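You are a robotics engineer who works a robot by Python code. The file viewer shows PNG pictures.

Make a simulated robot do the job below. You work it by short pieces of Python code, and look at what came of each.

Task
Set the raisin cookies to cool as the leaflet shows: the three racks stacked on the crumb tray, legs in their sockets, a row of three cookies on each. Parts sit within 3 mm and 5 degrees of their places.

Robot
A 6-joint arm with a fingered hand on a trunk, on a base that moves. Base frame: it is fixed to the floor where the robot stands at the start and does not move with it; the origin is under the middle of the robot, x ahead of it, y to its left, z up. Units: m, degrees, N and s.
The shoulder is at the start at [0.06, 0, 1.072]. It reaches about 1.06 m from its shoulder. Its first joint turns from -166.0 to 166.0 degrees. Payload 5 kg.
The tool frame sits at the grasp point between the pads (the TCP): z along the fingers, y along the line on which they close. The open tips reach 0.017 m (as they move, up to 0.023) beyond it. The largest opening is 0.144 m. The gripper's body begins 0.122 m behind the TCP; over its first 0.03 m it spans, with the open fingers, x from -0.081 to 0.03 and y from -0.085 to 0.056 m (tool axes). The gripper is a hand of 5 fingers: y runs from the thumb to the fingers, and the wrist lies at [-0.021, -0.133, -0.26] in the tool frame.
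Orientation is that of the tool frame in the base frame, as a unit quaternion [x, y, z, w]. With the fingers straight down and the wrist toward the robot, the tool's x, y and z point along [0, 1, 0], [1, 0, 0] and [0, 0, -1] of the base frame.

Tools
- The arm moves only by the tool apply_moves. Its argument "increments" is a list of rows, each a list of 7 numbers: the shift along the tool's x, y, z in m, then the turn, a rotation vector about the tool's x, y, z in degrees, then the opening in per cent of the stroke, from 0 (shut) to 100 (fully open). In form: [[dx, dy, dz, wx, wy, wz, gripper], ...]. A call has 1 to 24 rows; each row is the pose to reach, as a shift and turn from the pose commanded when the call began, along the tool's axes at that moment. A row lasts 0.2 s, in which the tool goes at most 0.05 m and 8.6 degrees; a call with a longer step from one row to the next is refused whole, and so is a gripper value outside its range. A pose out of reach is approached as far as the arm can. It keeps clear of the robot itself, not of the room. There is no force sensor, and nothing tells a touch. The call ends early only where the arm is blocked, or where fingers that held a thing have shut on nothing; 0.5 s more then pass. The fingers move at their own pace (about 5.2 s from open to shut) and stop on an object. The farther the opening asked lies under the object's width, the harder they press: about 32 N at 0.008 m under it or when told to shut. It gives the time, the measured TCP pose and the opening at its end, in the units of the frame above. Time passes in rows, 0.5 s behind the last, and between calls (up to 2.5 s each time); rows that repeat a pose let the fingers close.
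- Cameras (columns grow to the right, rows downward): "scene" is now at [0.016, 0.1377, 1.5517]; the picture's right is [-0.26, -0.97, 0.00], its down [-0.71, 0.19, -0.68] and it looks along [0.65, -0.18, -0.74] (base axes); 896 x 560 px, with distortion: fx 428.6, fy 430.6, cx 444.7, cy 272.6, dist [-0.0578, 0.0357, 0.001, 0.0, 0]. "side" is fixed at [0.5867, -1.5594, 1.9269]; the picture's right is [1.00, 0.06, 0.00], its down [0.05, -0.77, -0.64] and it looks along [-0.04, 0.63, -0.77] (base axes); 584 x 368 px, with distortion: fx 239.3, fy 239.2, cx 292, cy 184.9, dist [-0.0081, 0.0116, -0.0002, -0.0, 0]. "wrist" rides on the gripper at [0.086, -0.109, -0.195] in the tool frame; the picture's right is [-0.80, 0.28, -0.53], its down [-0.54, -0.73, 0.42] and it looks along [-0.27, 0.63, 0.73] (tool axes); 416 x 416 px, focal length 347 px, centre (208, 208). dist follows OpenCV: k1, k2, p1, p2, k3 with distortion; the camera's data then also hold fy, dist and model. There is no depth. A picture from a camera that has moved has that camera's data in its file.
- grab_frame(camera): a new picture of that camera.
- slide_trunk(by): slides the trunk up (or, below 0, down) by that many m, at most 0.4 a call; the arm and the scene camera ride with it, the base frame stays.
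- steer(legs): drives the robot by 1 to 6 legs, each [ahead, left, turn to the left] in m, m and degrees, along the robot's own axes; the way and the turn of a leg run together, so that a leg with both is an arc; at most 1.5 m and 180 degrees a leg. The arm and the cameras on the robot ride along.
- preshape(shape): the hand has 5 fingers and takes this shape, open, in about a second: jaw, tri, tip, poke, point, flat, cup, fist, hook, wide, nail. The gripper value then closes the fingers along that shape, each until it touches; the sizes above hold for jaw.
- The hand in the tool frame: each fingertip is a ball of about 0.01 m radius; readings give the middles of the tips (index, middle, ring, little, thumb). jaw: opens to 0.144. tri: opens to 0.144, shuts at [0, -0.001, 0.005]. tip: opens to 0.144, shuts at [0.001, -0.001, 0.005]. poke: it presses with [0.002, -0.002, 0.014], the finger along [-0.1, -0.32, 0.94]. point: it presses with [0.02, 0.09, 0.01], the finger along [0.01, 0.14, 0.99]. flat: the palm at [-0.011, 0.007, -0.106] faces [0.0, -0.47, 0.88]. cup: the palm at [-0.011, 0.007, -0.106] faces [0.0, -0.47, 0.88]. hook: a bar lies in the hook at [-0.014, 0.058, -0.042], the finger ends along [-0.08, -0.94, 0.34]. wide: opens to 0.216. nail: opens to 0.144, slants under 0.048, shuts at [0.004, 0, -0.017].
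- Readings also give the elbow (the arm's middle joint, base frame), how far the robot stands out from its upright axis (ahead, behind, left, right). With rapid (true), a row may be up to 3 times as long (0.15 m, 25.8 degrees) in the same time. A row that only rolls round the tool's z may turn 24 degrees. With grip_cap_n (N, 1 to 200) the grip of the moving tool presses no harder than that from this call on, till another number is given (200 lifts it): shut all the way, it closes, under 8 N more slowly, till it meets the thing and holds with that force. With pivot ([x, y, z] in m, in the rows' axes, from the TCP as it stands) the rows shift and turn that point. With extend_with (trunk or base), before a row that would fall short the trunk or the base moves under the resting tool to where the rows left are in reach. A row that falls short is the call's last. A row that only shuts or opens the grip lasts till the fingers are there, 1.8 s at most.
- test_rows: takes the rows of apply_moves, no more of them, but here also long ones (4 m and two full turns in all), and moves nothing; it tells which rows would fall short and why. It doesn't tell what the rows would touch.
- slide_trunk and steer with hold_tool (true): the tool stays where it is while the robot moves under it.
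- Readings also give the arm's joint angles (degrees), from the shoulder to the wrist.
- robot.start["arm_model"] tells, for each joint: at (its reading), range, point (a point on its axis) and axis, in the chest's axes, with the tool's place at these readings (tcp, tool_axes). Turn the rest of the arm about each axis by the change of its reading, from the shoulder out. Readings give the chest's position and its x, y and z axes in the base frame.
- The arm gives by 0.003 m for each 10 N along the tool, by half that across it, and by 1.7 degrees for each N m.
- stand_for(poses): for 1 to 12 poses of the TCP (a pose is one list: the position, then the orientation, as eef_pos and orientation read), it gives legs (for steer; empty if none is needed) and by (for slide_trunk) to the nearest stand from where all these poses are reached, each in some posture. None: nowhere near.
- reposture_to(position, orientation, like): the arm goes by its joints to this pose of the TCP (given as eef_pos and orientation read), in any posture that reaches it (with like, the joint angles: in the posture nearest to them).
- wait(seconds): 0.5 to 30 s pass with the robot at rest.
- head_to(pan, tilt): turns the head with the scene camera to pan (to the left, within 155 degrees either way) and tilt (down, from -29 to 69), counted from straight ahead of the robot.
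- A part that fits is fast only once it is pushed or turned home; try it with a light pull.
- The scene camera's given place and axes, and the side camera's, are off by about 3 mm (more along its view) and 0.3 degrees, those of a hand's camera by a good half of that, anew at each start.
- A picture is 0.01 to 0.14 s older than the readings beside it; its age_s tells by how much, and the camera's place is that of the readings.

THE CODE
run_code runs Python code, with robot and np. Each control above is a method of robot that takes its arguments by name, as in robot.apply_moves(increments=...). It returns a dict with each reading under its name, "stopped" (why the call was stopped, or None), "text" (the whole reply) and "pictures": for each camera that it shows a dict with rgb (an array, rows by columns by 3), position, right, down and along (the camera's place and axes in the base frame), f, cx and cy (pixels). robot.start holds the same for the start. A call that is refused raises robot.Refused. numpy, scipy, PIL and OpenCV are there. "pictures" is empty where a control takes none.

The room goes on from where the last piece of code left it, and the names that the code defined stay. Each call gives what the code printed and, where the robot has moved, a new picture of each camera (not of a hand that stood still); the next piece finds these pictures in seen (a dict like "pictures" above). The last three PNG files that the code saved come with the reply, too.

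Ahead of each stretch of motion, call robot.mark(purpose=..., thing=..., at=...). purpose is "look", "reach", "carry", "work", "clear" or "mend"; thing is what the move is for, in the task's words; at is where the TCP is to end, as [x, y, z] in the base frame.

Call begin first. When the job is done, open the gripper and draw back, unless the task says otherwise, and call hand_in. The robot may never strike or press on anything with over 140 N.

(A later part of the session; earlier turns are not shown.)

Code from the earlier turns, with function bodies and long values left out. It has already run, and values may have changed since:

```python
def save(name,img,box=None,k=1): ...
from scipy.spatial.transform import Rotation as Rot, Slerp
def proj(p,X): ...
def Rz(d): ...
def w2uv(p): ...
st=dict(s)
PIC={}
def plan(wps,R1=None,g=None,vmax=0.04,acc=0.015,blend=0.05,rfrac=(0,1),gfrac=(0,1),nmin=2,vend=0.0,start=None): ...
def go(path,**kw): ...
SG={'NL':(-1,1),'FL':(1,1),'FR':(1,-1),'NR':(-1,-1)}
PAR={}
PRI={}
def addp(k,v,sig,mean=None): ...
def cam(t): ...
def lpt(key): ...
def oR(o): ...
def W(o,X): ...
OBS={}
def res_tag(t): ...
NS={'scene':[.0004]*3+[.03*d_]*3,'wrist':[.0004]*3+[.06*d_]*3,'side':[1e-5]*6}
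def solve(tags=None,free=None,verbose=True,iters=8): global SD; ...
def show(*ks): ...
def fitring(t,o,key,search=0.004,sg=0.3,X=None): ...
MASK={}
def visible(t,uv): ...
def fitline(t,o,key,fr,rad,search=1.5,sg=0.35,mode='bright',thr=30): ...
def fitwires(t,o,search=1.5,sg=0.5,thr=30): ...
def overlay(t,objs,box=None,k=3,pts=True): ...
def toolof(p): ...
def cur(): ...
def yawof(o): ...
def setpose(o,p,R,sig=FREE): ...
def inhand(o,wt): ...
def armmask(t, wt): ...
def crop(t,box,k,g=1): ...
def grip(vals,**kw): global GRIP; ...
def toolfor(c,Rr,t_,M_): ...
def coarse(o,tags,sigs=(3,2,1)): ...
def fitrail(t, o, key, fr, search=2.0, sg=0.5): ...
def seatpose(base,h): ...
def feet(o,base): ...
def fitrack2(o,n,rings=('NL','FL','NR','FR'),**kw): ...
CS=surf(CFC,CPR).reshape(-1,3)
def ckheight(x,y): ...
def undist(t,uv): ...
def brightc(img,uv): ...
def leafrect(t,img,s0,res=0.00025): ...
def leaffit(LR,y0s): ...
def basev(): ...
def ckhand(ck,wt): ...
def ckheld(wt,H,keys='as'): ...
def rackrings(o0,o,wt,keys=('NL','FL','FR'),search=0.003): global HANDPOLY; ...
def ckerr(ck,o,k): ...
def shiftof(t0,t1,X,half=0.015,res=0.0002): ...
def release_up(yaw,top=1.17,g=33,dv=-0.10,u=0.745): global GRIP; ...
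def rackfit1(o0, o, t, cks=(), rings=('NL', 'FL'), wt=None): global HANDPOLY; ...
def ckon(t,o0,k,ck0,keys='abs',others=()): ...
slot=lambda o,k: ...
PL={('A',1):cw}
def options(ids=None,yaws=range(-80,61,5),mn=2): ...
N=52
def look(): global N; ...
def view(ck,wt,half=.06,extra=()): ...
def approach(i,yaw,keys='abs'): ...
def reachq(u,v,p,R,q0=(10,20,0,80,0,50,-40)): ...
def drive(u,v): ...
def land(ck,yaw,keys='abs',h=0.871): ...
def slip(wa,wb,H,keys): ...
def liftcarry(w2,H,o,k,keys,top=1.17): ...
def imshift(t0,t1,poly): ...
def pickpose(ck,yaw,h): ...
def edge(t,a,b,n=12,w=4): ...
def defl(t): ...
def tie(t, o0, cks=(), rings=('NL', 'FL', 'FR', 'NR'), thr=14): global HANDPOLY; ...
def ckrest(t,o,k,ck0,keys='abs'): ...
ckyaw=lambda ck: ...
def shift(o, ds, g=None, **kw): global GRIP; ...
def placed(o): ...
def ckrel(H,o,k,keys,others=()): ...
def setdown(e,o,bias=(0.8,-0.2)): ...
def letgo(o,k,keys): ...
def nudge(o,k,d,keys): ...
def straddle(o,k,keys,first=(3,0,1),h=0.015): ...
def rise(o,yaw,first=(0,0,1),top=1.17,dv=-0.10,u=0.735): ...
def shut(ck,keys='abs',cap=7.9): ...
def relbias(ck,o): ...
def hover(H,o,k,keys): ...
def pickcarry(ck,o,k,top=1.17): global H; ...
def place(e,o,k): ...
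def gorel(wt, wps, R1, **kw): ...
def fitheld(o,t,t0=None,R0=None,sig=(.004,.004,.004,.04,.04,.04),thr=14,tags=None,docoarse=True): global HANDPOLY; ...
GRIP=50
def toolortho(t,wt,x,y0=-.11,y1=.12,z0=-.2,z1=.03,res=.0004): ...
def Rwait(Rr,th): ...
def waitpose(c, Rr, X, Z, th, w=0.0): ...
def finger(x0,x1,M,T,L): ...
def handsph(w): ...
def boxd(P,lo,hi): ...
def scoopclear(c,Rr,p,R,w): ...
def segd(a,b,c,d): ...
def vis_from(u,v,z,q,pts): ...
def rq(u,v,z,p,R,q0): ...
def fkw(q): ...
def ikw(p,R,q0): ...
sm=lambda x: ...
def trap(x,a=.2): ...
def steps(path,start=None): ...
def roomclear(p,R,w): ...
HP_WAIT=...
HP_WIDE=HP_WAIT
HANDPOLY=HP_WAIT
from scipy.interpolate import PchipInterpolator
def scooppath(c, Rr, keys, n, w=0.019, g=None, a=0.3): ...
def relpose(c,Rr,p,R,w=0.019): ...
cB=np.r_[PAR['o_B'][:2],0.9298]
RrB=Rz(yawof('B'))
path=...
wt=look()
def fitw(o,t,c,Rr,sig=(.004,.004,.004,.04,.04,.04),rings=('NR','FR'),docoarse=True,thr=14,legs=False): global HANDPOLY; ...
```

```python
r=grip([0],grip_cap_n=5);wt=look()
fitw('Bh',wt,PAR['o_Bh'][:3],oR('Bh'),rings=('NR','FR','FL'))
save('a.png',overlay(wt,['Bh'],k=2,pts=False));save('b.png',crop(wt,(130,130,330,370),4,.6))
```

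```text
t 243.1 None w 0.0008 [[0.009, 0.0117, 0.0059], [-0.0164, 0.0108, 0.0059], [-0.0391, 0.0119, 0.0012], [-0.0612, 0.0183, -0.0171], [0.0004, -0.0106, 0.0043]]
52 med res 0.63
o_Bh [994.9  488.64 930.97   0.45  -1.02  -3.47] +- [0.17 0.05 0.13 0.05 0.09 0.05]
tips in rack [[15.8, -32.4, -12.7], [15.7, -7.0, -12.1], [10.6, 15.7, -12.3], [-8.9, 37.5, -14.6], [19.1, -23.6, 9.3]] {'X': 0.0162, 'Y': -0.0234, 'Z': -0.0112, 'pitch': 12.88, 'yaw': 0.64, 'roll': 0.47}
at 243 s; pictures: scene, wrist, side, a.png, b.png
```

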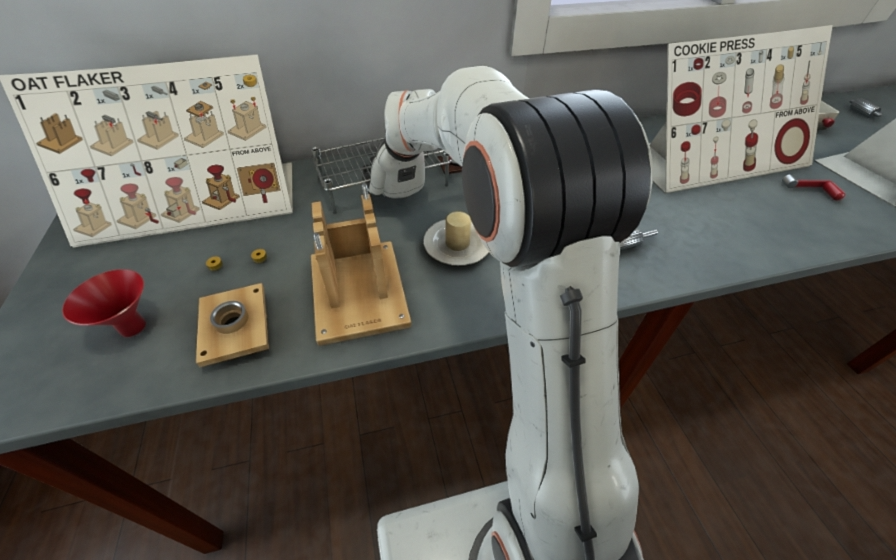

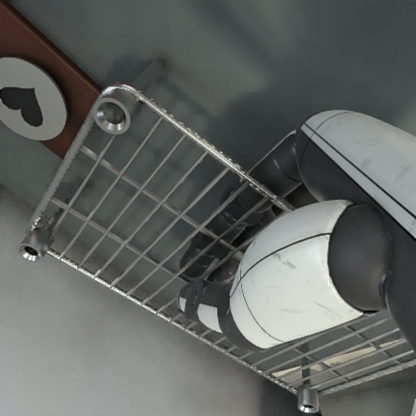

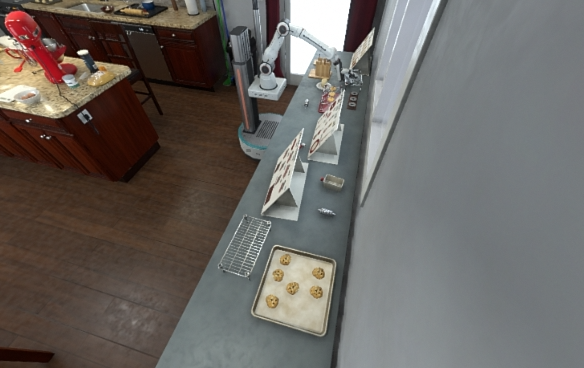

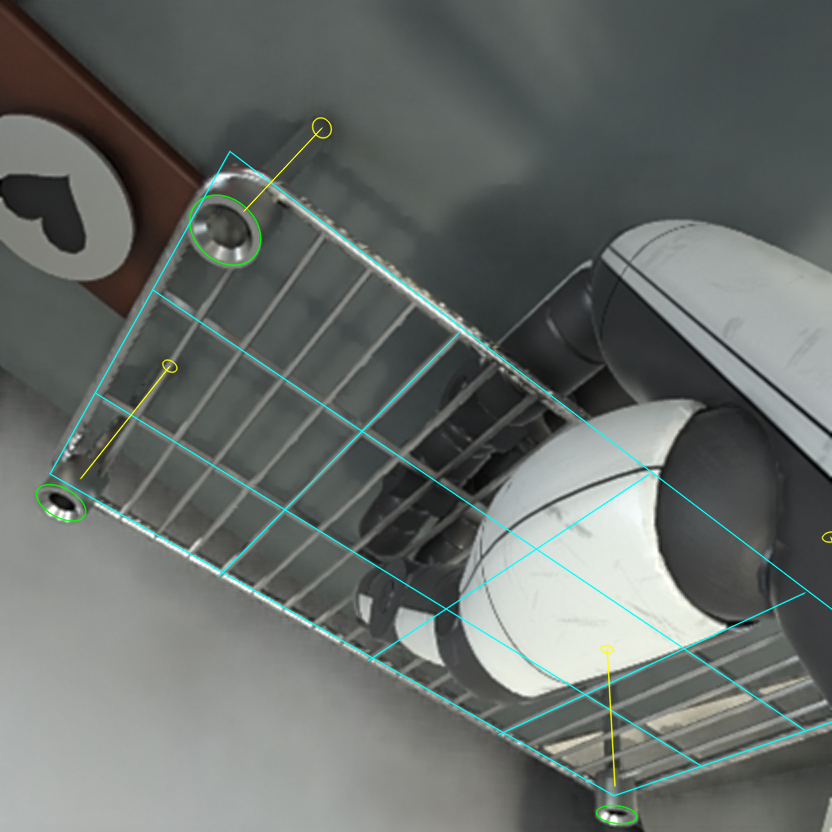

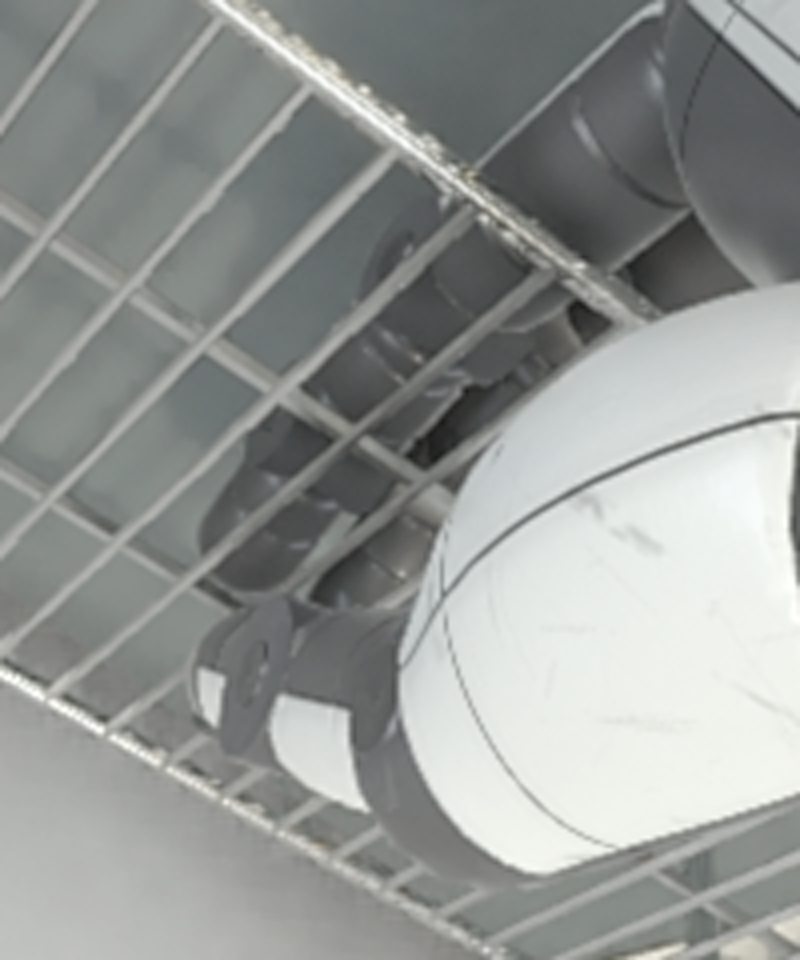

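```python
t_,M_=inhand('Bh',wt);cS,RS=seatpose('A',-0.0104)
robot.mark(purpose='carry',thing='second rack',at=toolfor(cS,RS,t_,M_)[0].tolist())
p0,R0=cur();r=go(plan([p0+[0,0,.028]],vmax=.01,acc=.004));wt=look()
p,R=toolof(PIC[wt]);fitw('Bh',wt,p+R@t_,R@M_,rings=('NR','FR','FL'))
save('a.png',overlay(wt,['Bh'],k=2,pts=False))
```

```text
t 244.9 rows 6 pos [1.0089, 0.4671, 0.9597] err mm [3.4 0.5 1. ] rot err [-0.04 -0.01  0.03] w 0.0007 q [-2.5, 19.6, 0.0, 93.8, 1.9, 29.9, 158.9] chest [0.1824, 0.5966, 0.9516]
55 med res 0.5
o_Bh [998.41 488.97 960.02   1.74  -1.87  -3.35] +- [0.19 0.05 0.13 0.06 0.1  0.06]
tips in rack [[14.8, -33.0, -12.9], [15.4, -7.1, -12.2], [8.7, 15.5, -12.0], [-9.2, 37.4, -15.4], [19.0, -23.2, 9.5]] {'X': 0.0158, 'Y': -0.0235, 'Z': -0.0109, 'pitch': 13.73, 'yaw': 0.55, 'roll': 1.79}
at 245 s; pictures: scene, wrist, side, a.png
```

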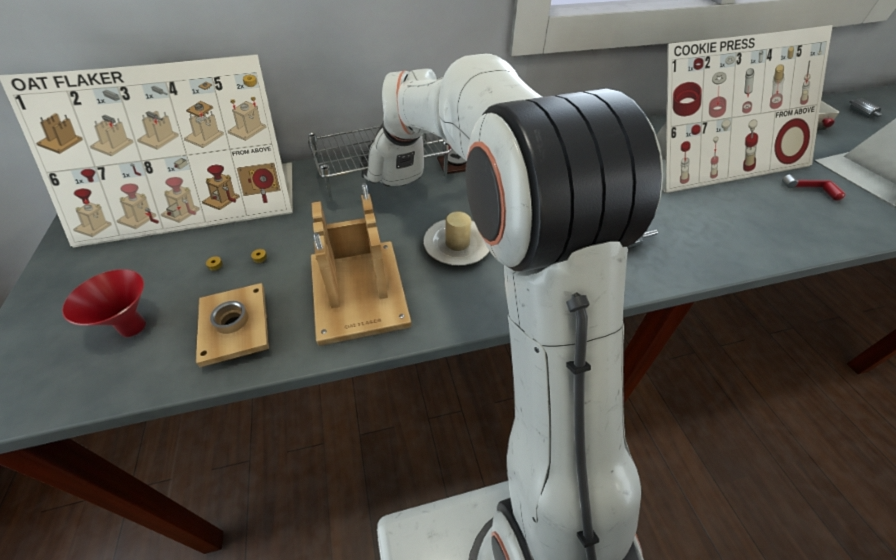

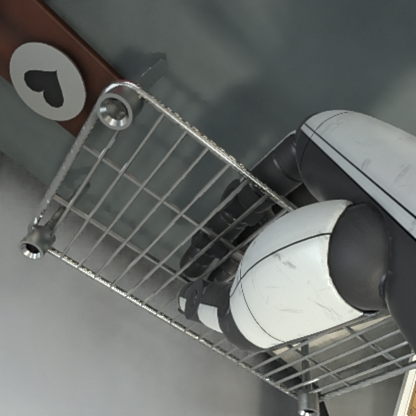

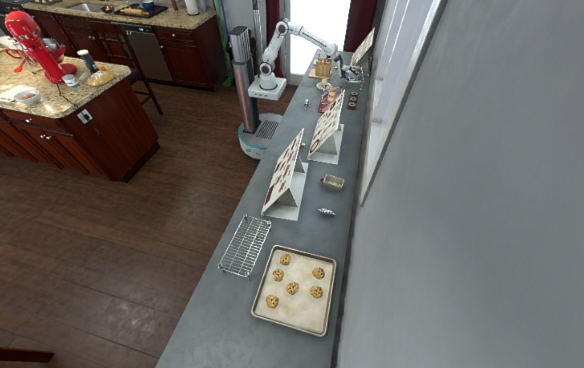

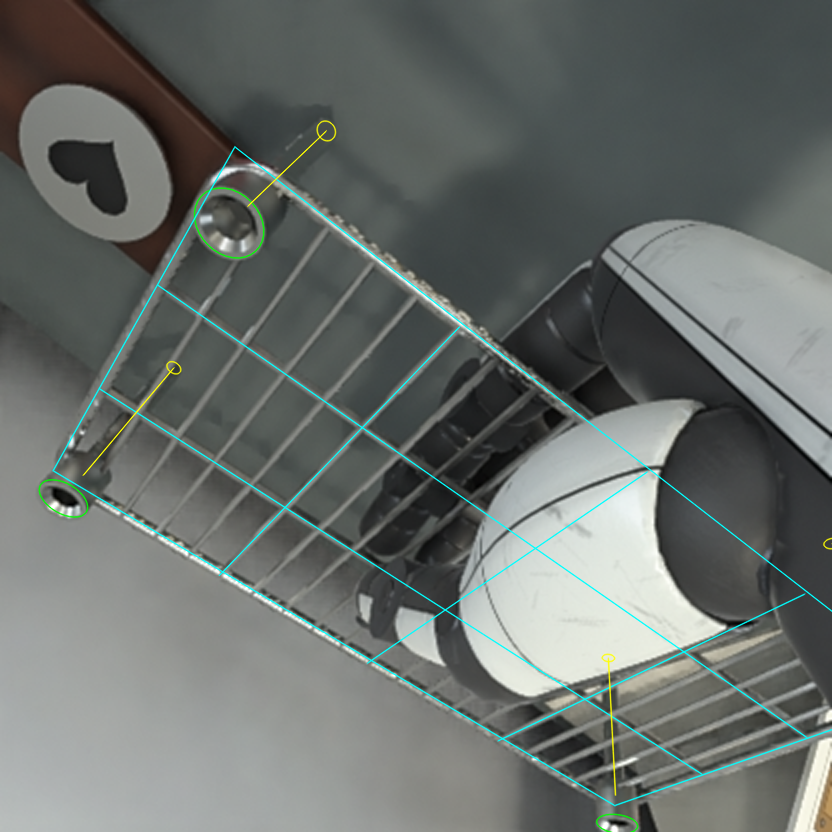

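```python
t_,M_=inhand('Bh',wt);cS,RS=seatpose('A',0.012);ph_,Rh=toolfor(cS,RS,t_,M_);p0,R0=cur()
zt=ph_[2]+0.03
path=plan([np.r_[p0[:2]+(ph_-p0)[:2]*.03,zt],np.r_[ph_[:2],zt],ph_],Rh,vmax=.036,acc=.008,blend=.045,rfrac=(.05,.8));print(len(path),steps(path))
for p,R,g in path[::2]:
    c=p+R@t_;F=[c+R@M_@lpt(('foot',n)) for n in SG];print(w2uv(c).round(3),'feet z',np.round(min(f[2] for f in F),3),'NR',w2uv(F[3]).round(3),roomclear(p,R,0))
```

```text
19 (np.float64(0.0354), np.float64(0.6))
[0.879 0.679 0.965] feet z 0.891 NR [0.839 0.548 0.891] {'wall': 108, 'oat': 156, 'stand': 66, 'low': 52}
[0.878 0.676 0.999] feet z 0.925 NR [0.837 0.545 0.925] {'wall': 109, 'oat': 160, 'stand': 75, 'low': 85}
[0.87  0.654 1.054] feet z 0.981 NR [0.827 0.523 0.981] {'wall': 118, 'oat': 181, 'stand': 86, 'low': 140}
[0.845 0.589 1.06 ] feet z 0.988 NR [0.799 0.459 0.988] {'wall': 143, 'oat': 245, 'stand': 111, 'low': 147}
[0.819 0.524 1.06 ] feet z 0.989 NR [0.771 0.393 0.989] {'wall': 169, 'oat': 311, 'stand': 159, 'low': 147}
[0.794 0.458 1.06 ] feet z 0.991 NR [0.743 0.328 0.991] {'wall': 195, 'oat': 379, 'stand': 218, 'low': 148}
[0.77  0.397 1.06 ] feet z 0.991 NR [0.717 0.267 0.991] {'wall': 219, 'oat': 442, 'stand': 277, 'low': 148}
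[0.753 0.352 1.058] feet z 0.99 NR [0.699 0.222 0.99 ] {'wall': 236, 'oat': 489, 'stand': 321, 'low': 146}
[0.745 0.333 1.041] feet z 0.973 NR [0.691 0.204 0.973] {'wall': 244, 'oat': 508, 'stand': 339, 'low': 129}
[0.745 0.333 1.03 ] feet z 0.962 NR [0.691 0.204 0.962] {'wall': 244, 'oat': 508, 'stand': 339, 'low': 118}
at 245 s; pictures: none, as the robot has not moved
```

```python
r=go(path);wt=look();S='S%d'%N
p,R=toolof(PIC[wt]);fitw('Bh',wt,p+R@t_,R@M_,rings=('NR','FR','FL'),docoarse=False);feet('Bh','A')
save('a.png',overlay(wt,['Bh','A'],k=2.5,pts=False));save('b.png',crop(wt,(0,0,416,416),2.5,.8))
uv=proj(cam(S),PAR['o_A'][:3])[0].astype(int);box=(uv[0]-110,uv[1]-90,uv[0]+90,uv[1]+70);save('c.png',np.vstack([crop(S,box,4,.8),overlay(S,['Bh','A'],box=box,k=4,pts=False)]))
```

```text
t 249.8 rows 19 pos [0.8052, 0.1517, 1.028] err mm [ 0.2  1.3 -2.4] rot err [0.   0.02 0.25] w 0.0007 q [35.5, 11.2, 0.0, 94.3, 17.9, 53.9, 108.8] chest [0.182, 0.5959, 0.9518]
54 med res 0.42
o_Bh [ 797.05  177.74 1027.61    0.67   -1.02   -7.67] +- [0.2  0.06 0.14 0.07 0.1  0.06]
tips in rack [[15.2, -32.7, -11.6], [15.1, -7.5, -12.4], [9.4, 15.1, -12.0], [-9.1, 37.2, -15.7], [20.1, -24.5, 10.9]] {'X': 0.0155, 'Y': -0.0238, 'Z': -0.0109, 'pitch': 14.76, 'yaw': 0.15, 'roll': 2.46}
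NL [-0.5  1.4 10. ]
FL [-0.5  2.8 12.2]
FR [2.6 2.9 9.2]
NR [2.6 1.4 7. ]
at 250 s; pictures: scene, wrist, side, a.png, b.png, c.png
```

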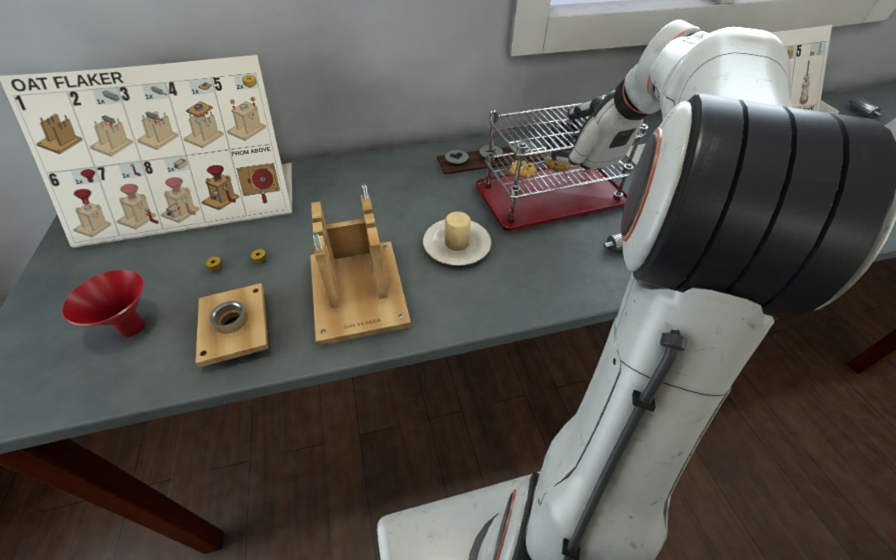

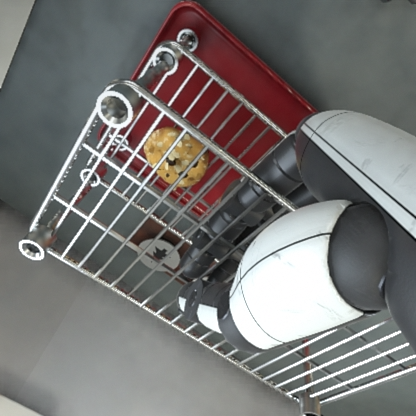

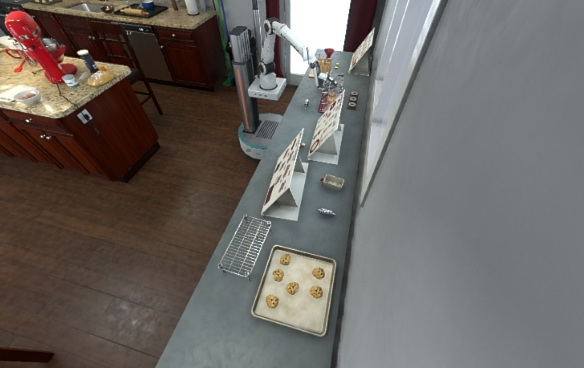

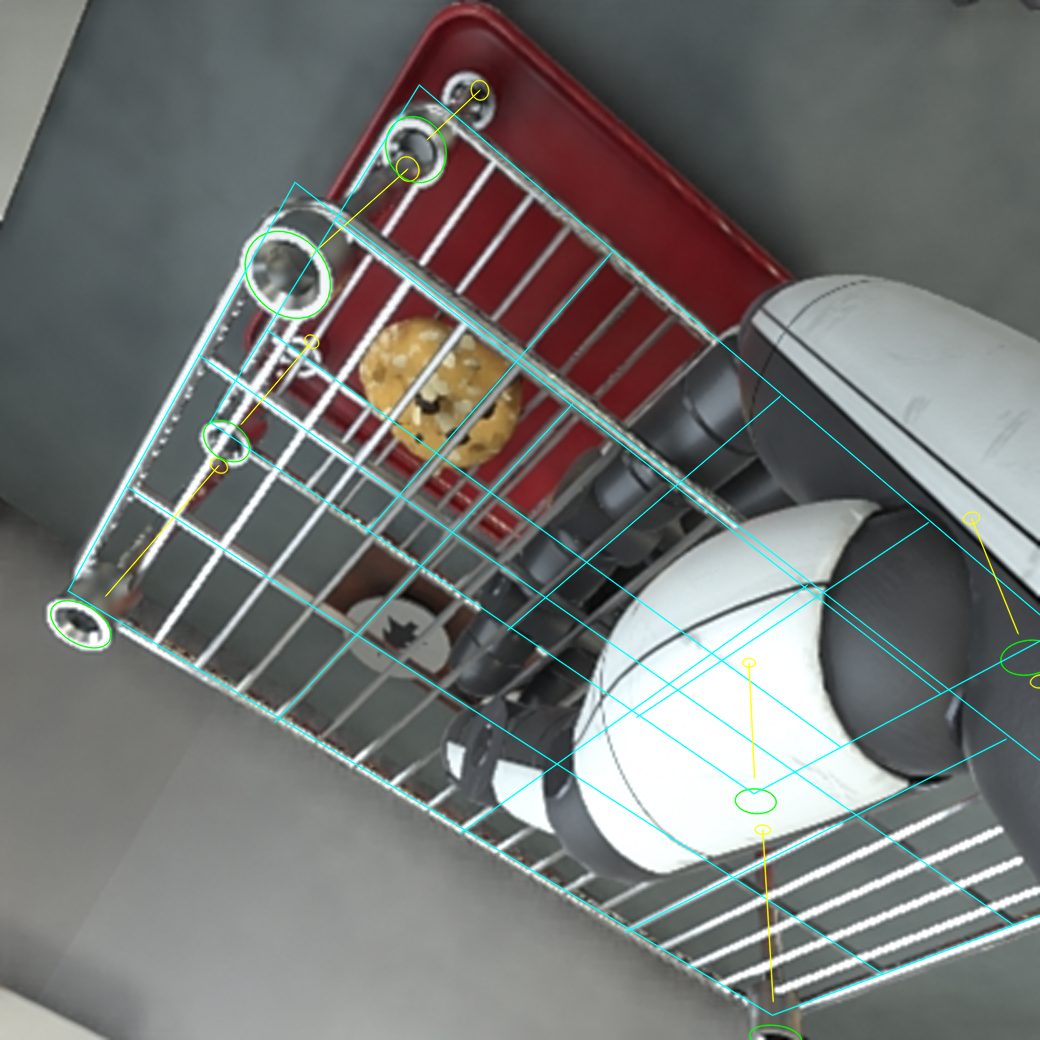

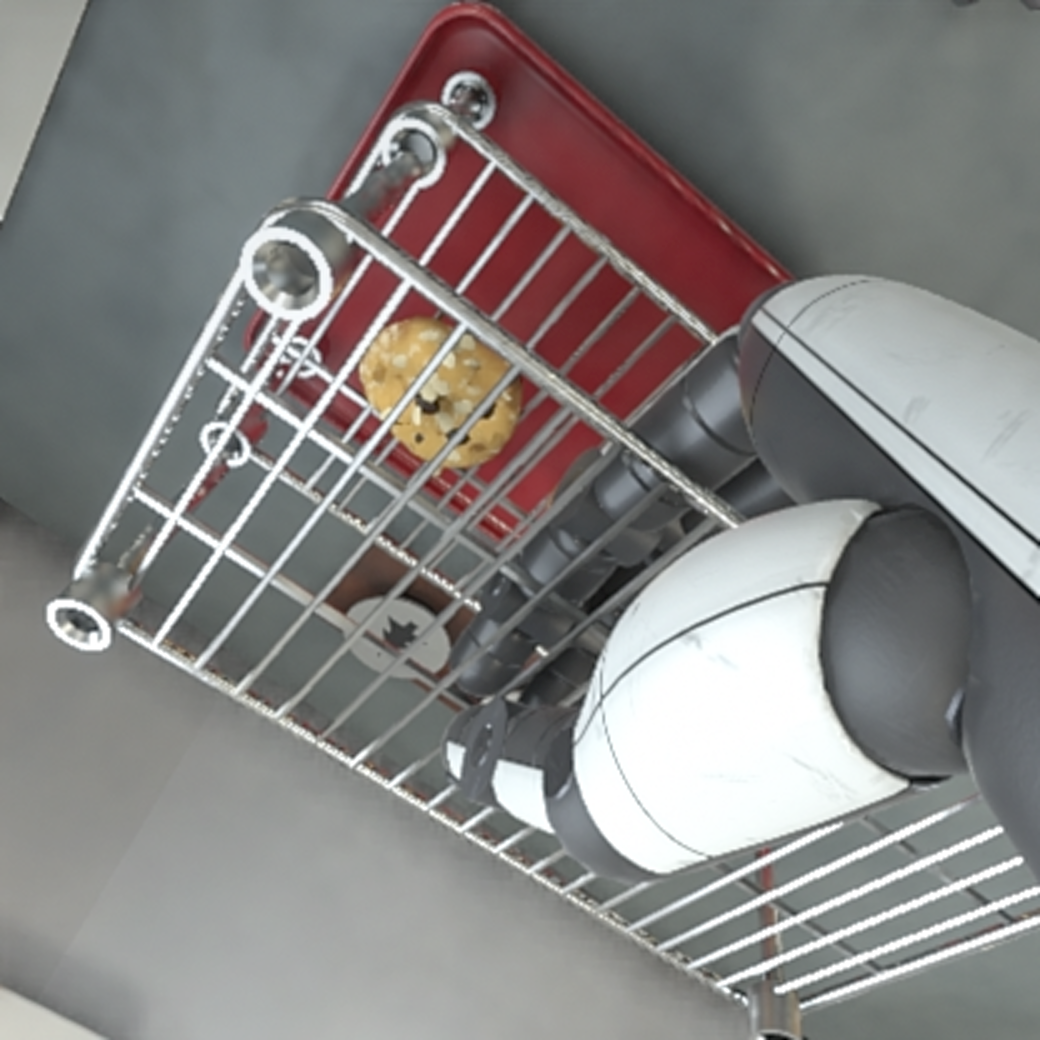

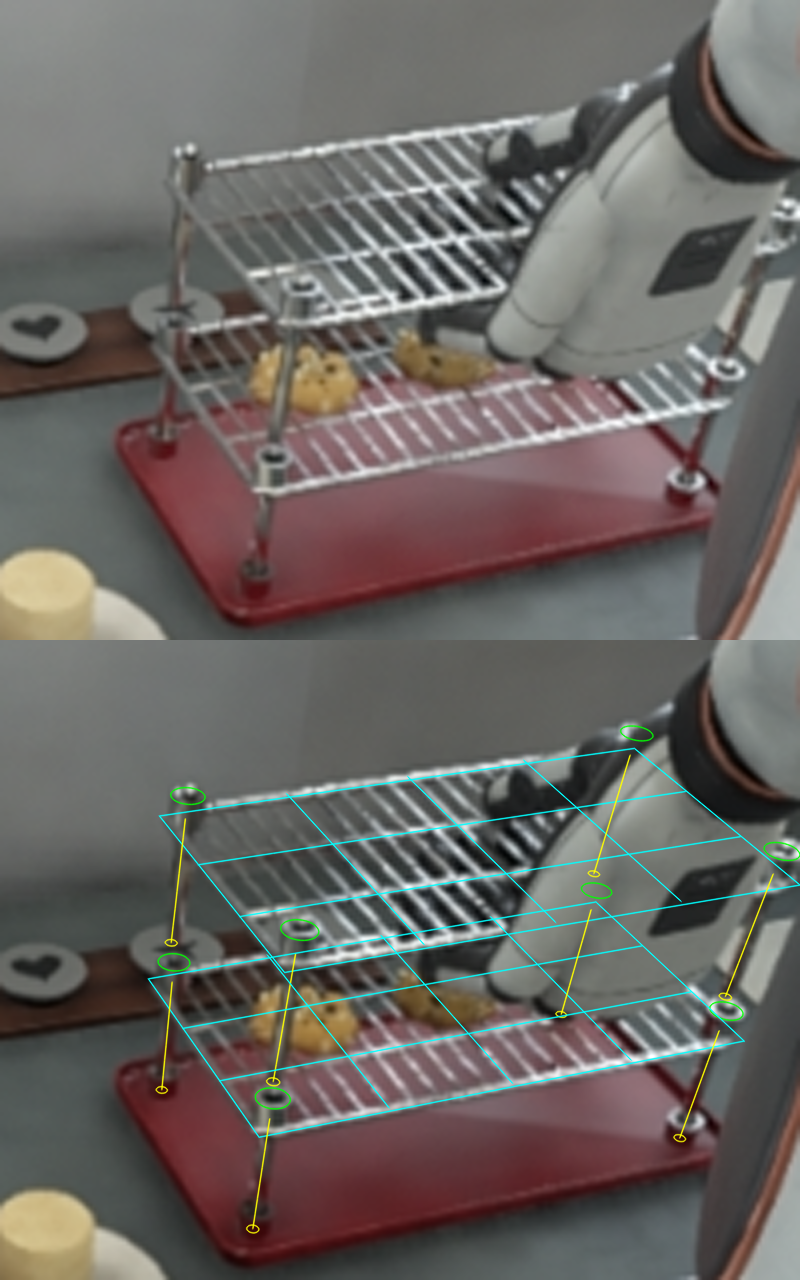

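```python
print(NS)
def hoverfit(oh,ob,n,srb=('NL','FL','NR'),srh=('NL','FL','NR'),wrb=('NR','FR'),wrh=('NR','FR'),sig=(.004,.004,.004,.04,.04,.04)):
    global HANDPOLY
    HANDPOLY=HP_WAIT;S,Wt='S%s'%n,'W%s'%n;MASK[S]=[];OBS[S]={};OBS.setdefault(Wt,{})
    for t in(S,Wt): addp('n_'+t,np.zeros(6),[.0015]*3+[.005]*3 if t[0]=='W' else [.002]*3+[.003]*3)
    setpose(oh,PAR['o_'+oh][:3],oR(oh),list(sig))
    for it,sr in enumerate((.003,.002)):
        MASK[S]=[]
        d=[fitring(Wt,ob,('ring',k),sr,0.4) for k in wrb]+[fitring(S,ob,('ring',k),sr,0.4) for k in srb]+[fitring(S,oh,('ring',k),sr,0.4) for k in srh]+[fitring(Wt,oh,('ring',k),sr,0.4) for k in wrh]
        if it:
            armmask(S,Wt)
            for i in range(-8,-2): fitline(Wt,ob,('w',i),[.08,.14,.2],0.0008,1.5,.5,thr=20)
            fitrail(Wt,ob,('R',-1),(np.arange(1,8)+.5)/20)
            for o in(oh,ob): fitline(S,o,('R',-1),(np.arange(2,18)+.5)/20,.002,1.2,.5,thr=20)
            for i in range(0,9): fitline(S,oh,('w',i),[.56,.78,.88],0.0008,1.2,.5,thr=20)
            fitline(S,oh,('R',1),(np.arange(6,18)+.5)/20,.002,1.2,.5,thr=20)
        solve([S,Wt],['o_'+oh,'n_'+S,'n_'+Wt],verbose=it>0)
    print(np.array(d).tolist());print('cam corr',[(PAR['n_'+t]*[1e3,1e3,1e3,57.3,57.3,57.3]).round(2).tolist() for t in(S,Wt)]);show('o_'+oh);feet(oh,ob)
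```

```text
{'scene': [0.00015, 0.00015, 0.00015, np.float64(0.0002617993877991494), np.float64(0.0002617993877991494), np.float64(0.0002617993877991494)], 'wrist': [0.00015, 0.00015, 0.00015, np.float64(0.00034906585039886593), np.float64(0.00034906585039886593), np.float64(0.00034906585039886593)], 'side': [1e-05, 1e-05, 1e-05, 1e-05, 1e-05, 1e-05]}
at 250 s; pictures: none, as the robot has not moved
```

```python
hoverfit('Bh','A',N)
print({str(k[1]):np.round(np.sqrt(np.mean(r**2)),1) for t in(S,) for k,r in zip(OBS[t],res_tag(t))})
save('a.png',overlay(wt,['Bh','A'],box=(10,10,270,280),k=4,pts=True));save('c.png',overlay(S,['Bh','A'],box=box,k=6,pts=True))
```

```text
rms {'S98': 0.86, 'W98': 1.09}
[[-0.2, -0.2], [0.2, 0.2], [-0.4, 0.0], [0.2, 0.0], [-0.2, 0.6], [0.2, -0.8], [3.0, 3.0], [-0.4, -1.2], [0.0, -0.2], [0.4, -0.4]]
cam corr [[-0.02, 0.33, 0.8, -0.04, 0.03, -0.01], [0.64, 0.26, -1.88, 0.09, 0.08, 0.06]]
o_Bh [ 795.53  178.19 1028.77    0.72   -0.92   -7.67] +- [0.36 0.22 0.39 0.14 0.17 0.12]
NL [-2.1  1.7 11.4]
FL [-2.2  3.1 13.3]
FR [ 0.9  3.2 10.1]
NR [0.9 1.7 8.2]
{"('ring', 'NL')": np.float64(1.0), "('ring', 'FL')": np.float64(3.2), "('ring', 'NR')": np.float64(1.9), "('R', -1)": np.float64(0.4), "('w', 0)": np.float64(0.1), "('w', 1)": np.float64(0.4), "('w', 2)": np.float64(0.3), "('w', 3)": np.float64(0.3), "('w', 4)": np.float64(0.2), "('w', 5)": np.float64(0.3), "('w', 7)": np.float64(0.0), "('R', 1)": np.float64(0.2)}
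at 250 s; pictures: a.png, c.png
```

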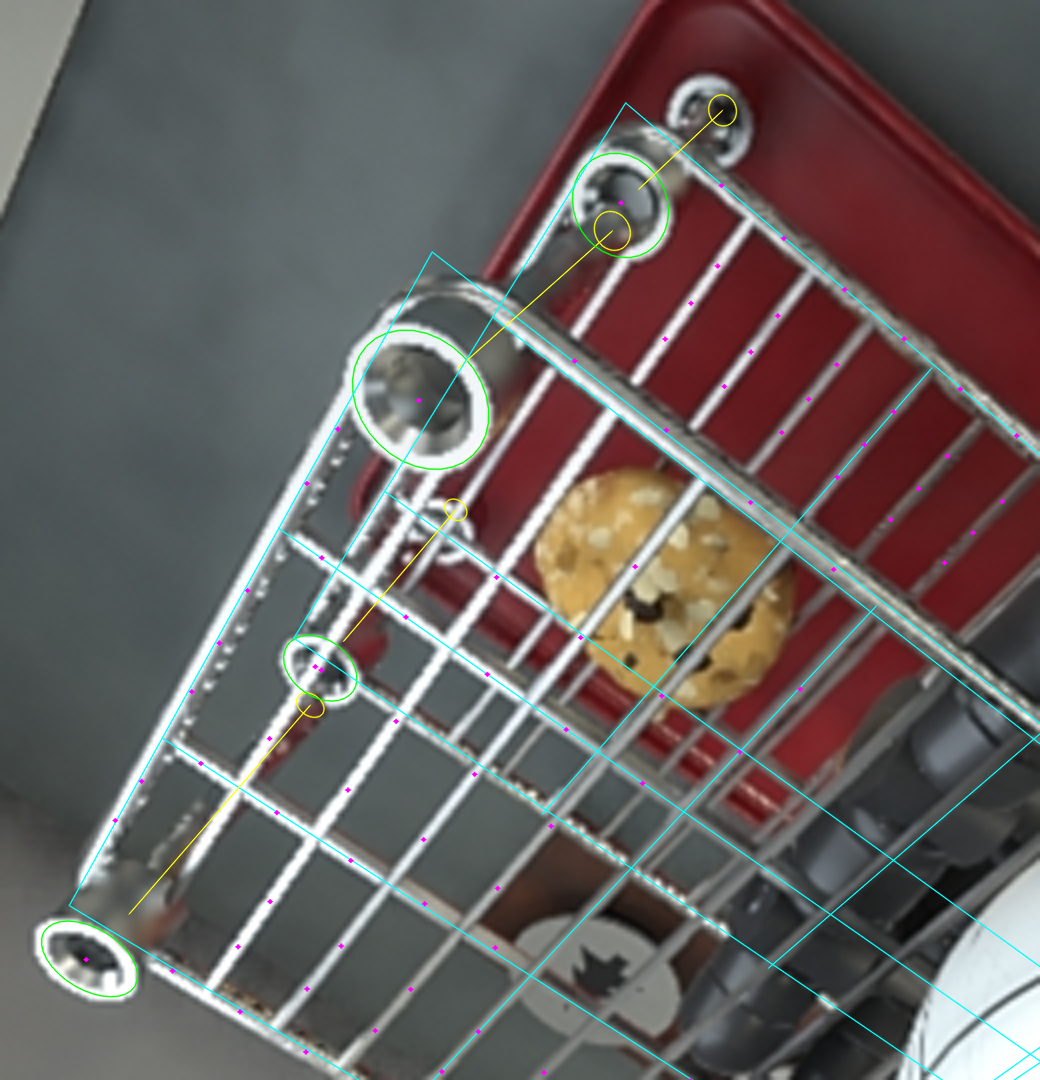

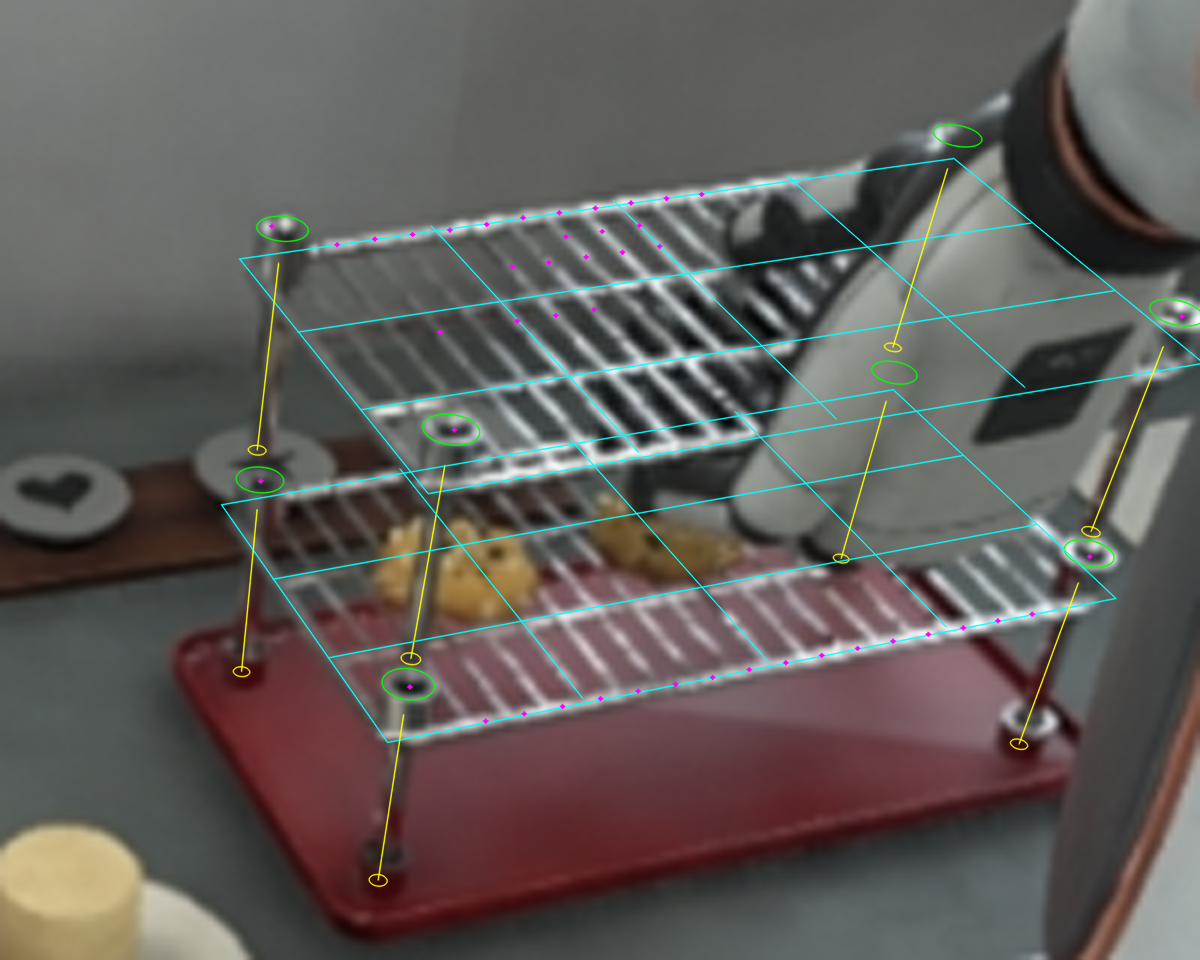

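```python
def moverack(oh,c1,R1,vmax=.004,acc=.002,nmin=3,**kw):
    p0,R0=cur();Q=R1@oR(oh).T;return go(plan([c1+Q@(p0-PAR['o_'+oh][:3])],Q@R0,vmax=vmax,acc=acc,nmin=nmin),**kw)
def hovercheck(oh,ob,pics=True,**kw):
    global wt,S
    t_,M_=inhand(oh,wt);wt=look();S='S%d'%N;p,R=toolof(PIC[wt]);fitw(oh,wt,p+R@t_,R@M_,rings=('NR','FR'),docoarse=True);hoverfit(oh,ob,N,**kw)
    if pics:
        uv=proj(cam(S),PAR['o_'+ob][:3])[0].astype(int);box=(uv[0]-100,uv[1]-85,uv[0]+100,uv[1]+55)
        save('a.png',np.hstack([crop(wt,(10,10,230,280),3,.8),overlay(wt,[oh,ob],box=(10,10,230,280),k=3,pts=False)]));save('c.png',np.vstack([crop(S,box,5,.8),overlay(S,[oh,ob],box=box,k=5,pts=False)]))
cS,RS=seatpose('A',0.0025);r=moverack('Bh',cS+RS@[0,.0004,0],RS);hovercheck('Bh','A',srh=('NL','NR'))
```

```text
t 251.0 rows 5 pos [0.8067, 0.1496, 1.02] err mm [-0.3  0.3  1. ] rot err [ 0.37 -0.28  0.2 ] w 0.0007 q [35.1, 11.7, 0.0, 94.4, 17.1, 53.0, 110.1] chest [0.182, 0.5959, 0.9518]
53 med res 0.65
o_Bh [ 799.23  176.48 1019.94    0.68   -0.54   -8.14] +- [0.18 0.06 0.13 0.06 0.1  0.06]
tips in rack [[14.1, -32.8, -11.0], [14.0, -7.6, -11.9], [8.3, 14.9, -11.6], [-10.2, 37.0, -15.4], [19.1, -24.5, 11.4]] {'X': 0.0144, 'Y': -0.0239, 'Z': -0.0104, 'pitch': 14.97, 'yaw': 0.15, 'roll': 2.79}
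rms {'S99': 0.92, 'W99': 1.1}
[[-0.2, -0.2], [0.4, 0.2], [-1.0, 0.2], [3.0, 3.0], [-0.8, 1.0], [-0.6, -0.6], [1.6, -3.0], [-0.4, -0.4], [0.8, -0.6]]
cam corr [[-0.26, 0.48, 0.56, -0.02, 0.03, 0.02], [-0.07, 0.84, -1.46, 0.26, 0.05, 0.07]]
o_Bh [ 798.23  176.24 1020.85    0.57   -0.26   -8.19] +- [0.34 0.21 0.39 0.14 0.16 0.13]
NL [1.2 0.5 3.8]
FL [1.2 0.8 4.4]
FR [1.9 0.9 1.8]
NR [1.9 0.5 1.3]
at 251 s; pictures: scene, wrist, side, a.png, c.png
```

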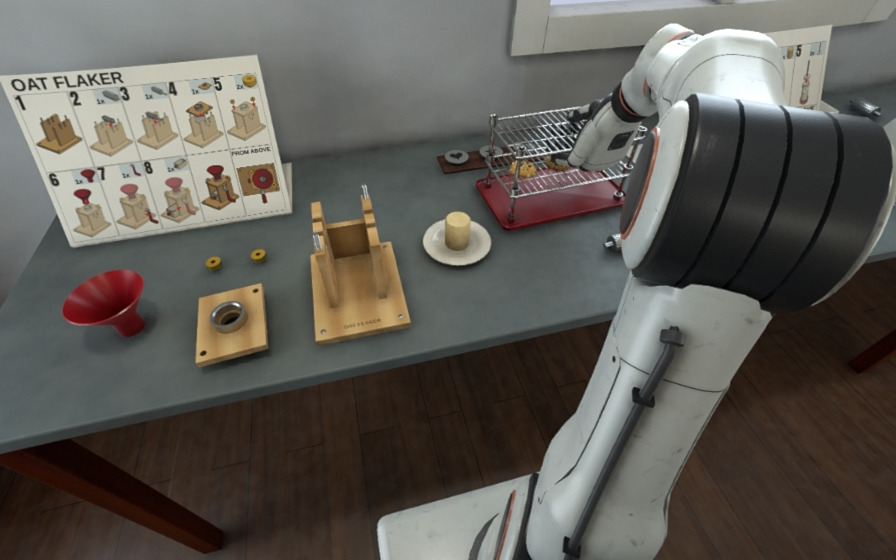

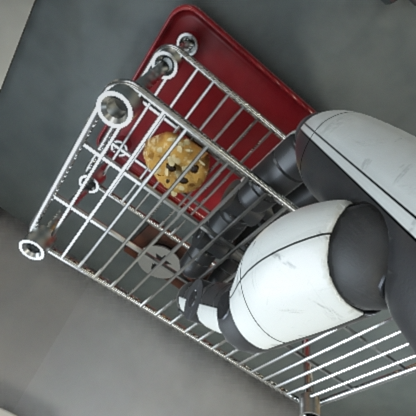

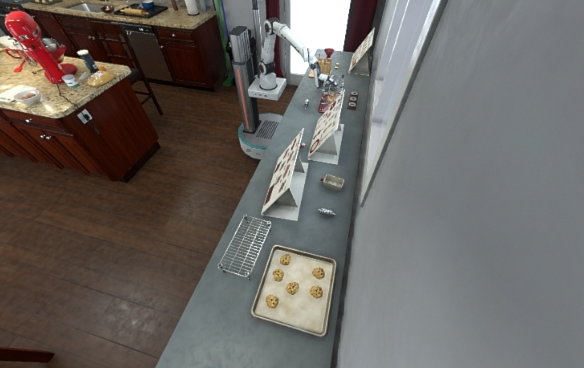

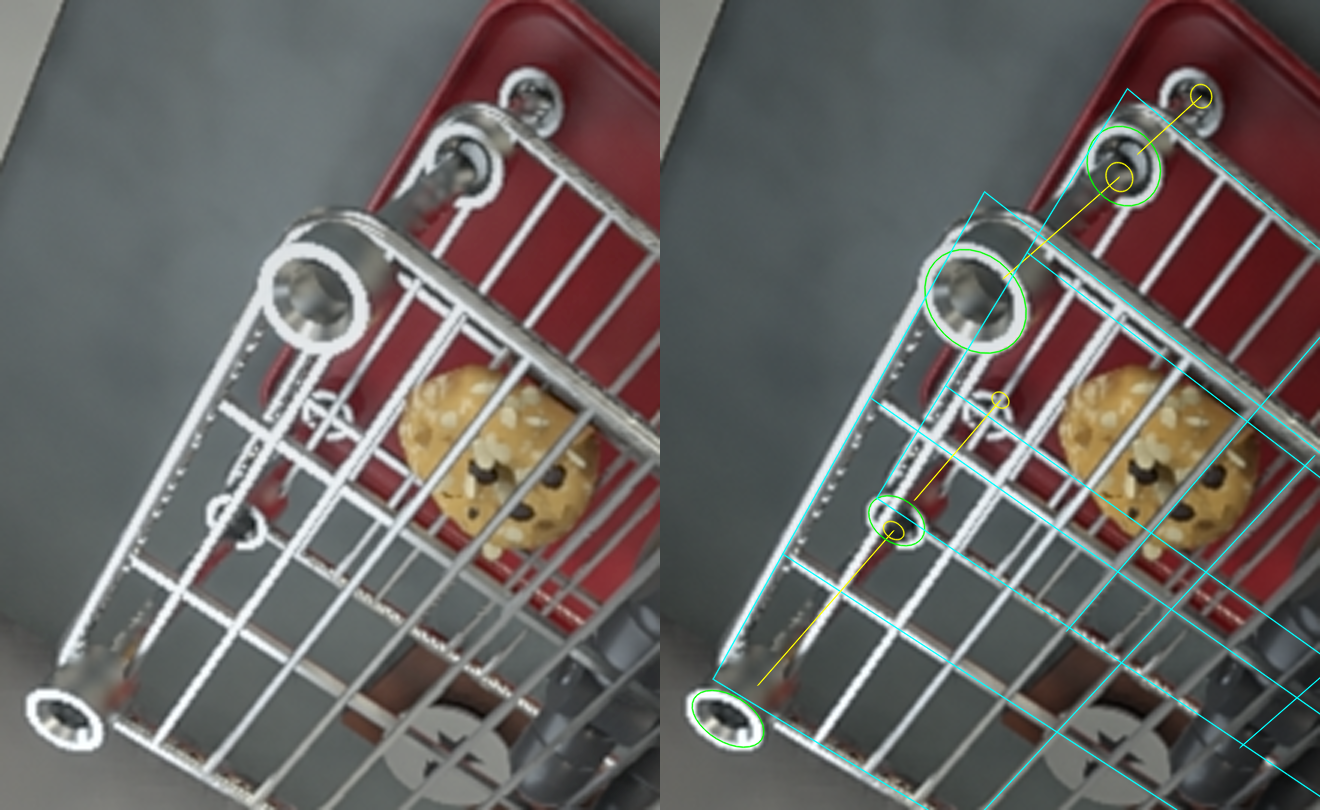

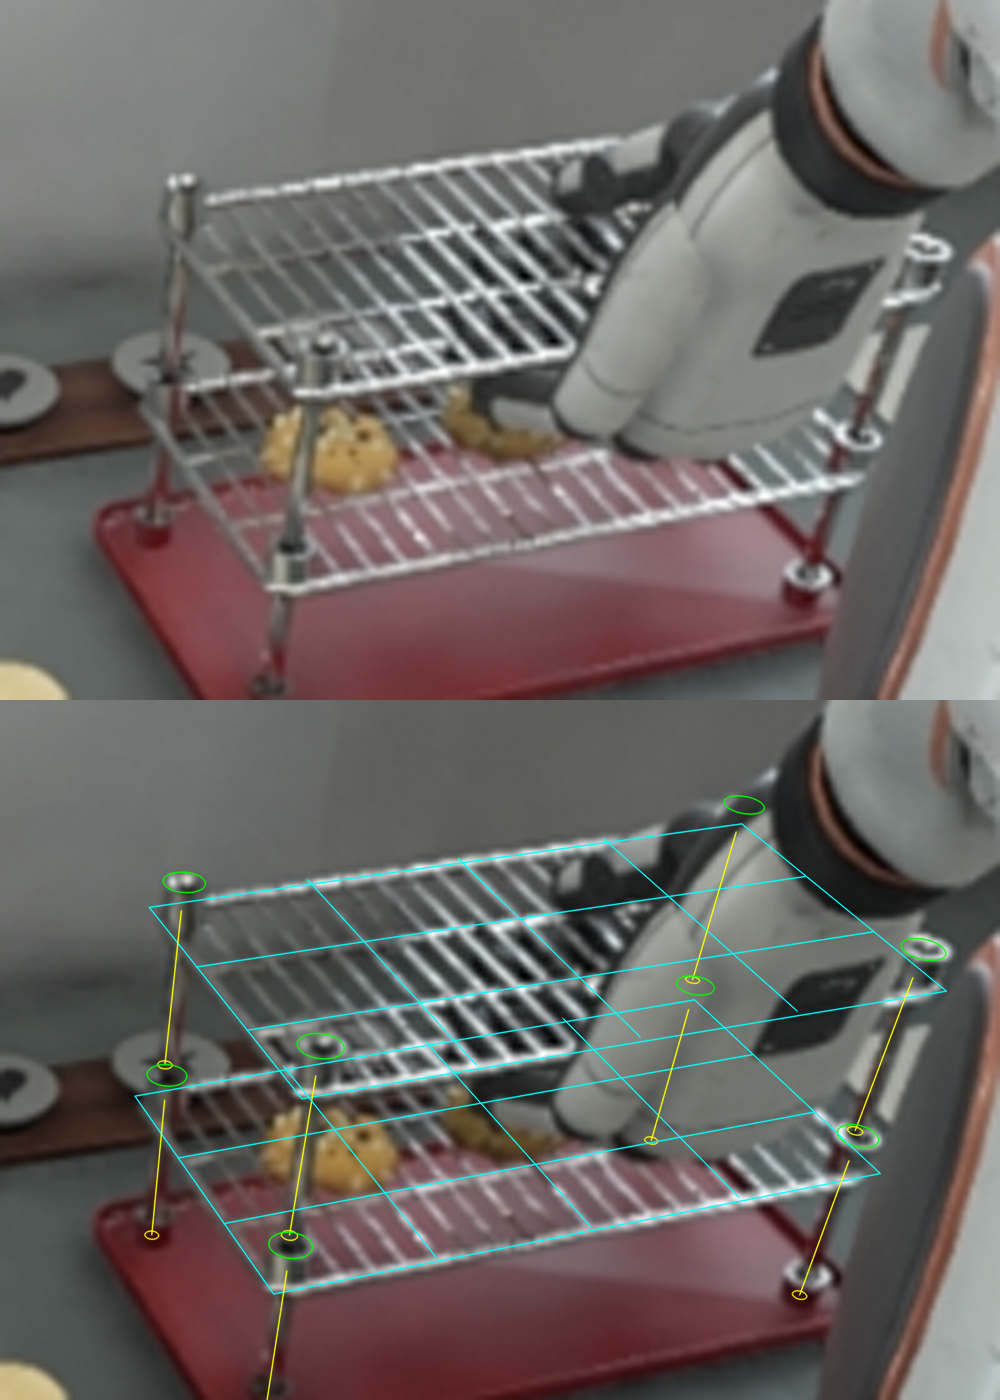

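```python
print(CS.shape,CS.min(0),CS.max(0),PL[('A',0)][0])
def underclear(c,Rr,p,R,w,ob):
    Sp,nf=handsph(w);P=Sp[:,:3]@R.T+p;r=Sp[:,3];L=(P-c)@Rr
    grid=np.minimum(boxd(L,[-.07,-.136,-.001],[.07,.136,.001]),np.minimum(np.hypot(L[:,0]+.0704,L[:,2]+.002)-.002,np.hypot(abs(L[:,0])-.0235,L[:,2]+.002)-.0012))-r
    CKP=np.vstack([CS@PL[(ob,k)][1].T+PL[(ob,k)][0] for k in(-1,0,1)])
    ck=(np.linalg.norm(P[:,None]-CKP[None],axis=2).min(1)-r).min();low=(boxd((P-PAR['o_'+ob][:3])@Rr,[-.073,-.138,-.004],[.073,.138,.001])-r).min()
    return dict(zip(['fingers','thumb','cookie','lower'],np.round(np.array([grid[:nf].min(),grid[nf:].min(),ck,low])*1000).astype(int).tolist()))
t_,M_=inhand('Bh',wt);cS,RS=seatpose('A',-0.0104);ps,Rs=toolfor(cS,RS,t_,M_)
for w in(0,.012,.016,.02): print(w,underclear(cS,RS,ps,Rs,w,'A'))
for X,Z,th in [(.014,-.0185,15),(0,-.0185,15),(-.025,-.019,17),(-.05,-.0195,21),(-.07,-.0195,24),(-.09,-.018,25)]:
    print(X,underclear(cS,RS,*waitpose(cS,RS,X,Z,th,.017),.017,'A'),underclear(cS,RS,*waitpose(cS,RS,X,Z,15,.017),.017,'A'))
```

```text
(1350, 3) [-0.0271 -0.0234  0.    ] [0.0269 0.0257 0.0129] [0.7974 0.1759 0.9379]
0 {'fingers': -3, 'thumb': -2, 'cookie': 15, 'lower': 18}
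0.012 {'fingers': -1, 'thumb': 4, 'cookie': 11, 'lower': 13}
0.016 {'fingers': 0, 'thumb': 6, 'cookie': 10, 'lower': 11}
0.02 {'fingers': 1, 'thumb': 8, 'cookie': 9, 'lower': 10}
0.014 {'fingers': -4, 'thumb': 7, 'cookie': 11, 'lower': 13} {'fingers': -4, 'thumb': 7, 'cookie': 11, 'lower': 13}
0 {'fingers': 3, 'thumb': 7, 'cookie': 17, 'lower': 13} {'fingers': 3, 'thumb': 7, 'cookie': 17, 'lower': 13}
-0.025 {'fingers': 3, 'thumb': 6, 'cookie': 29, 'lower': 15} {'fingers': 5, 'thumb': 7, 'cookie': 28, 'lower': 13}
-0.05 {'fingers': 1, 'thumb': 5, 'cookie': 42, 'lower': 26} {'fingers': 4, 'thumb': 6, 'cookie': 42, 'lower': 22}
-0.07 {'fingers': 6, 'thumb': 5, 'cookie': 56, 'lower': 34} {'fingers': 7, 'thumb': 6, 'cookie': 56, 'lower': 30}
-0.09 {'fingers': 14, 'thumb': 7, 'cookie': 72, 'lower': 44} {'fingers': 14, 'thumb': 11, 'cookie': 72, 'lower': 42}
at 251 s; pictures: none, as the robot has not moved
```

```python
r=shift('A',[(-.7,-.2,-.8),(-1.2,-.4,-2.6),(-1.3,-.5,-5.2),(-1.3,-.5,-8),(-1.3,-.5,-10.6),(-1.3,-.5,-12.6),(-1.3,-.5,-13.6)]);hovercheck('Bh','A',srh=('NL','NR'),srb=('NL','NR'))
```

```text
t 252.9 None 0.0013
50 med res 0.55
o_Bh [ 797.7   174.61 1006.09    0.09   -0.7    -8.32] +- [0.18 0.06 0.13 0.06 0.09 0.06]
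tips in rack [[14.1, -32.9, -11.8], [14.3, -7.9, -12.1], [8.3, 14.8, -12.3], [-10.4, 36.9, -15.8], [18.0, -24.2, 10.4]] {'X': 0.0144, 'Y': -0.0241, 'Z': -0.0112, 'pitch': 15.65, 'yaw': 0.26, 'roll': 2.64}
rms {'S100': 0.8, 'W100': 0.97}
[[-0.2, 0.0], [0.4, 0.0], [-3.0, 2.0], [0.6, 0.6], [0.2, -0.6], [1.6, -3.0], [0.0, -0.4], [0.4, -0.4]]
cam corr [[0.03, -0.51, 0.96, 0.04, -0.04, 0.12], [-0.31, 1.82, -2.51, 0.1, 0.33, 0.1]]
o_Bh [ 796.74  175.73 1008.88    0.27   -0.38   -8.22] +- [0.34 0.21 0.47 0.16 0.17 0.13]
NL [ 0.  -0.5 -9. ]
FL [ 0.  -0.3 -8.2]
FR [ 0.6 -0.3 -9.3]
NR [  0.6  -0.5 -10.1]
at 253 s; pictures: scene, wrist, side, a.png, c.png
```

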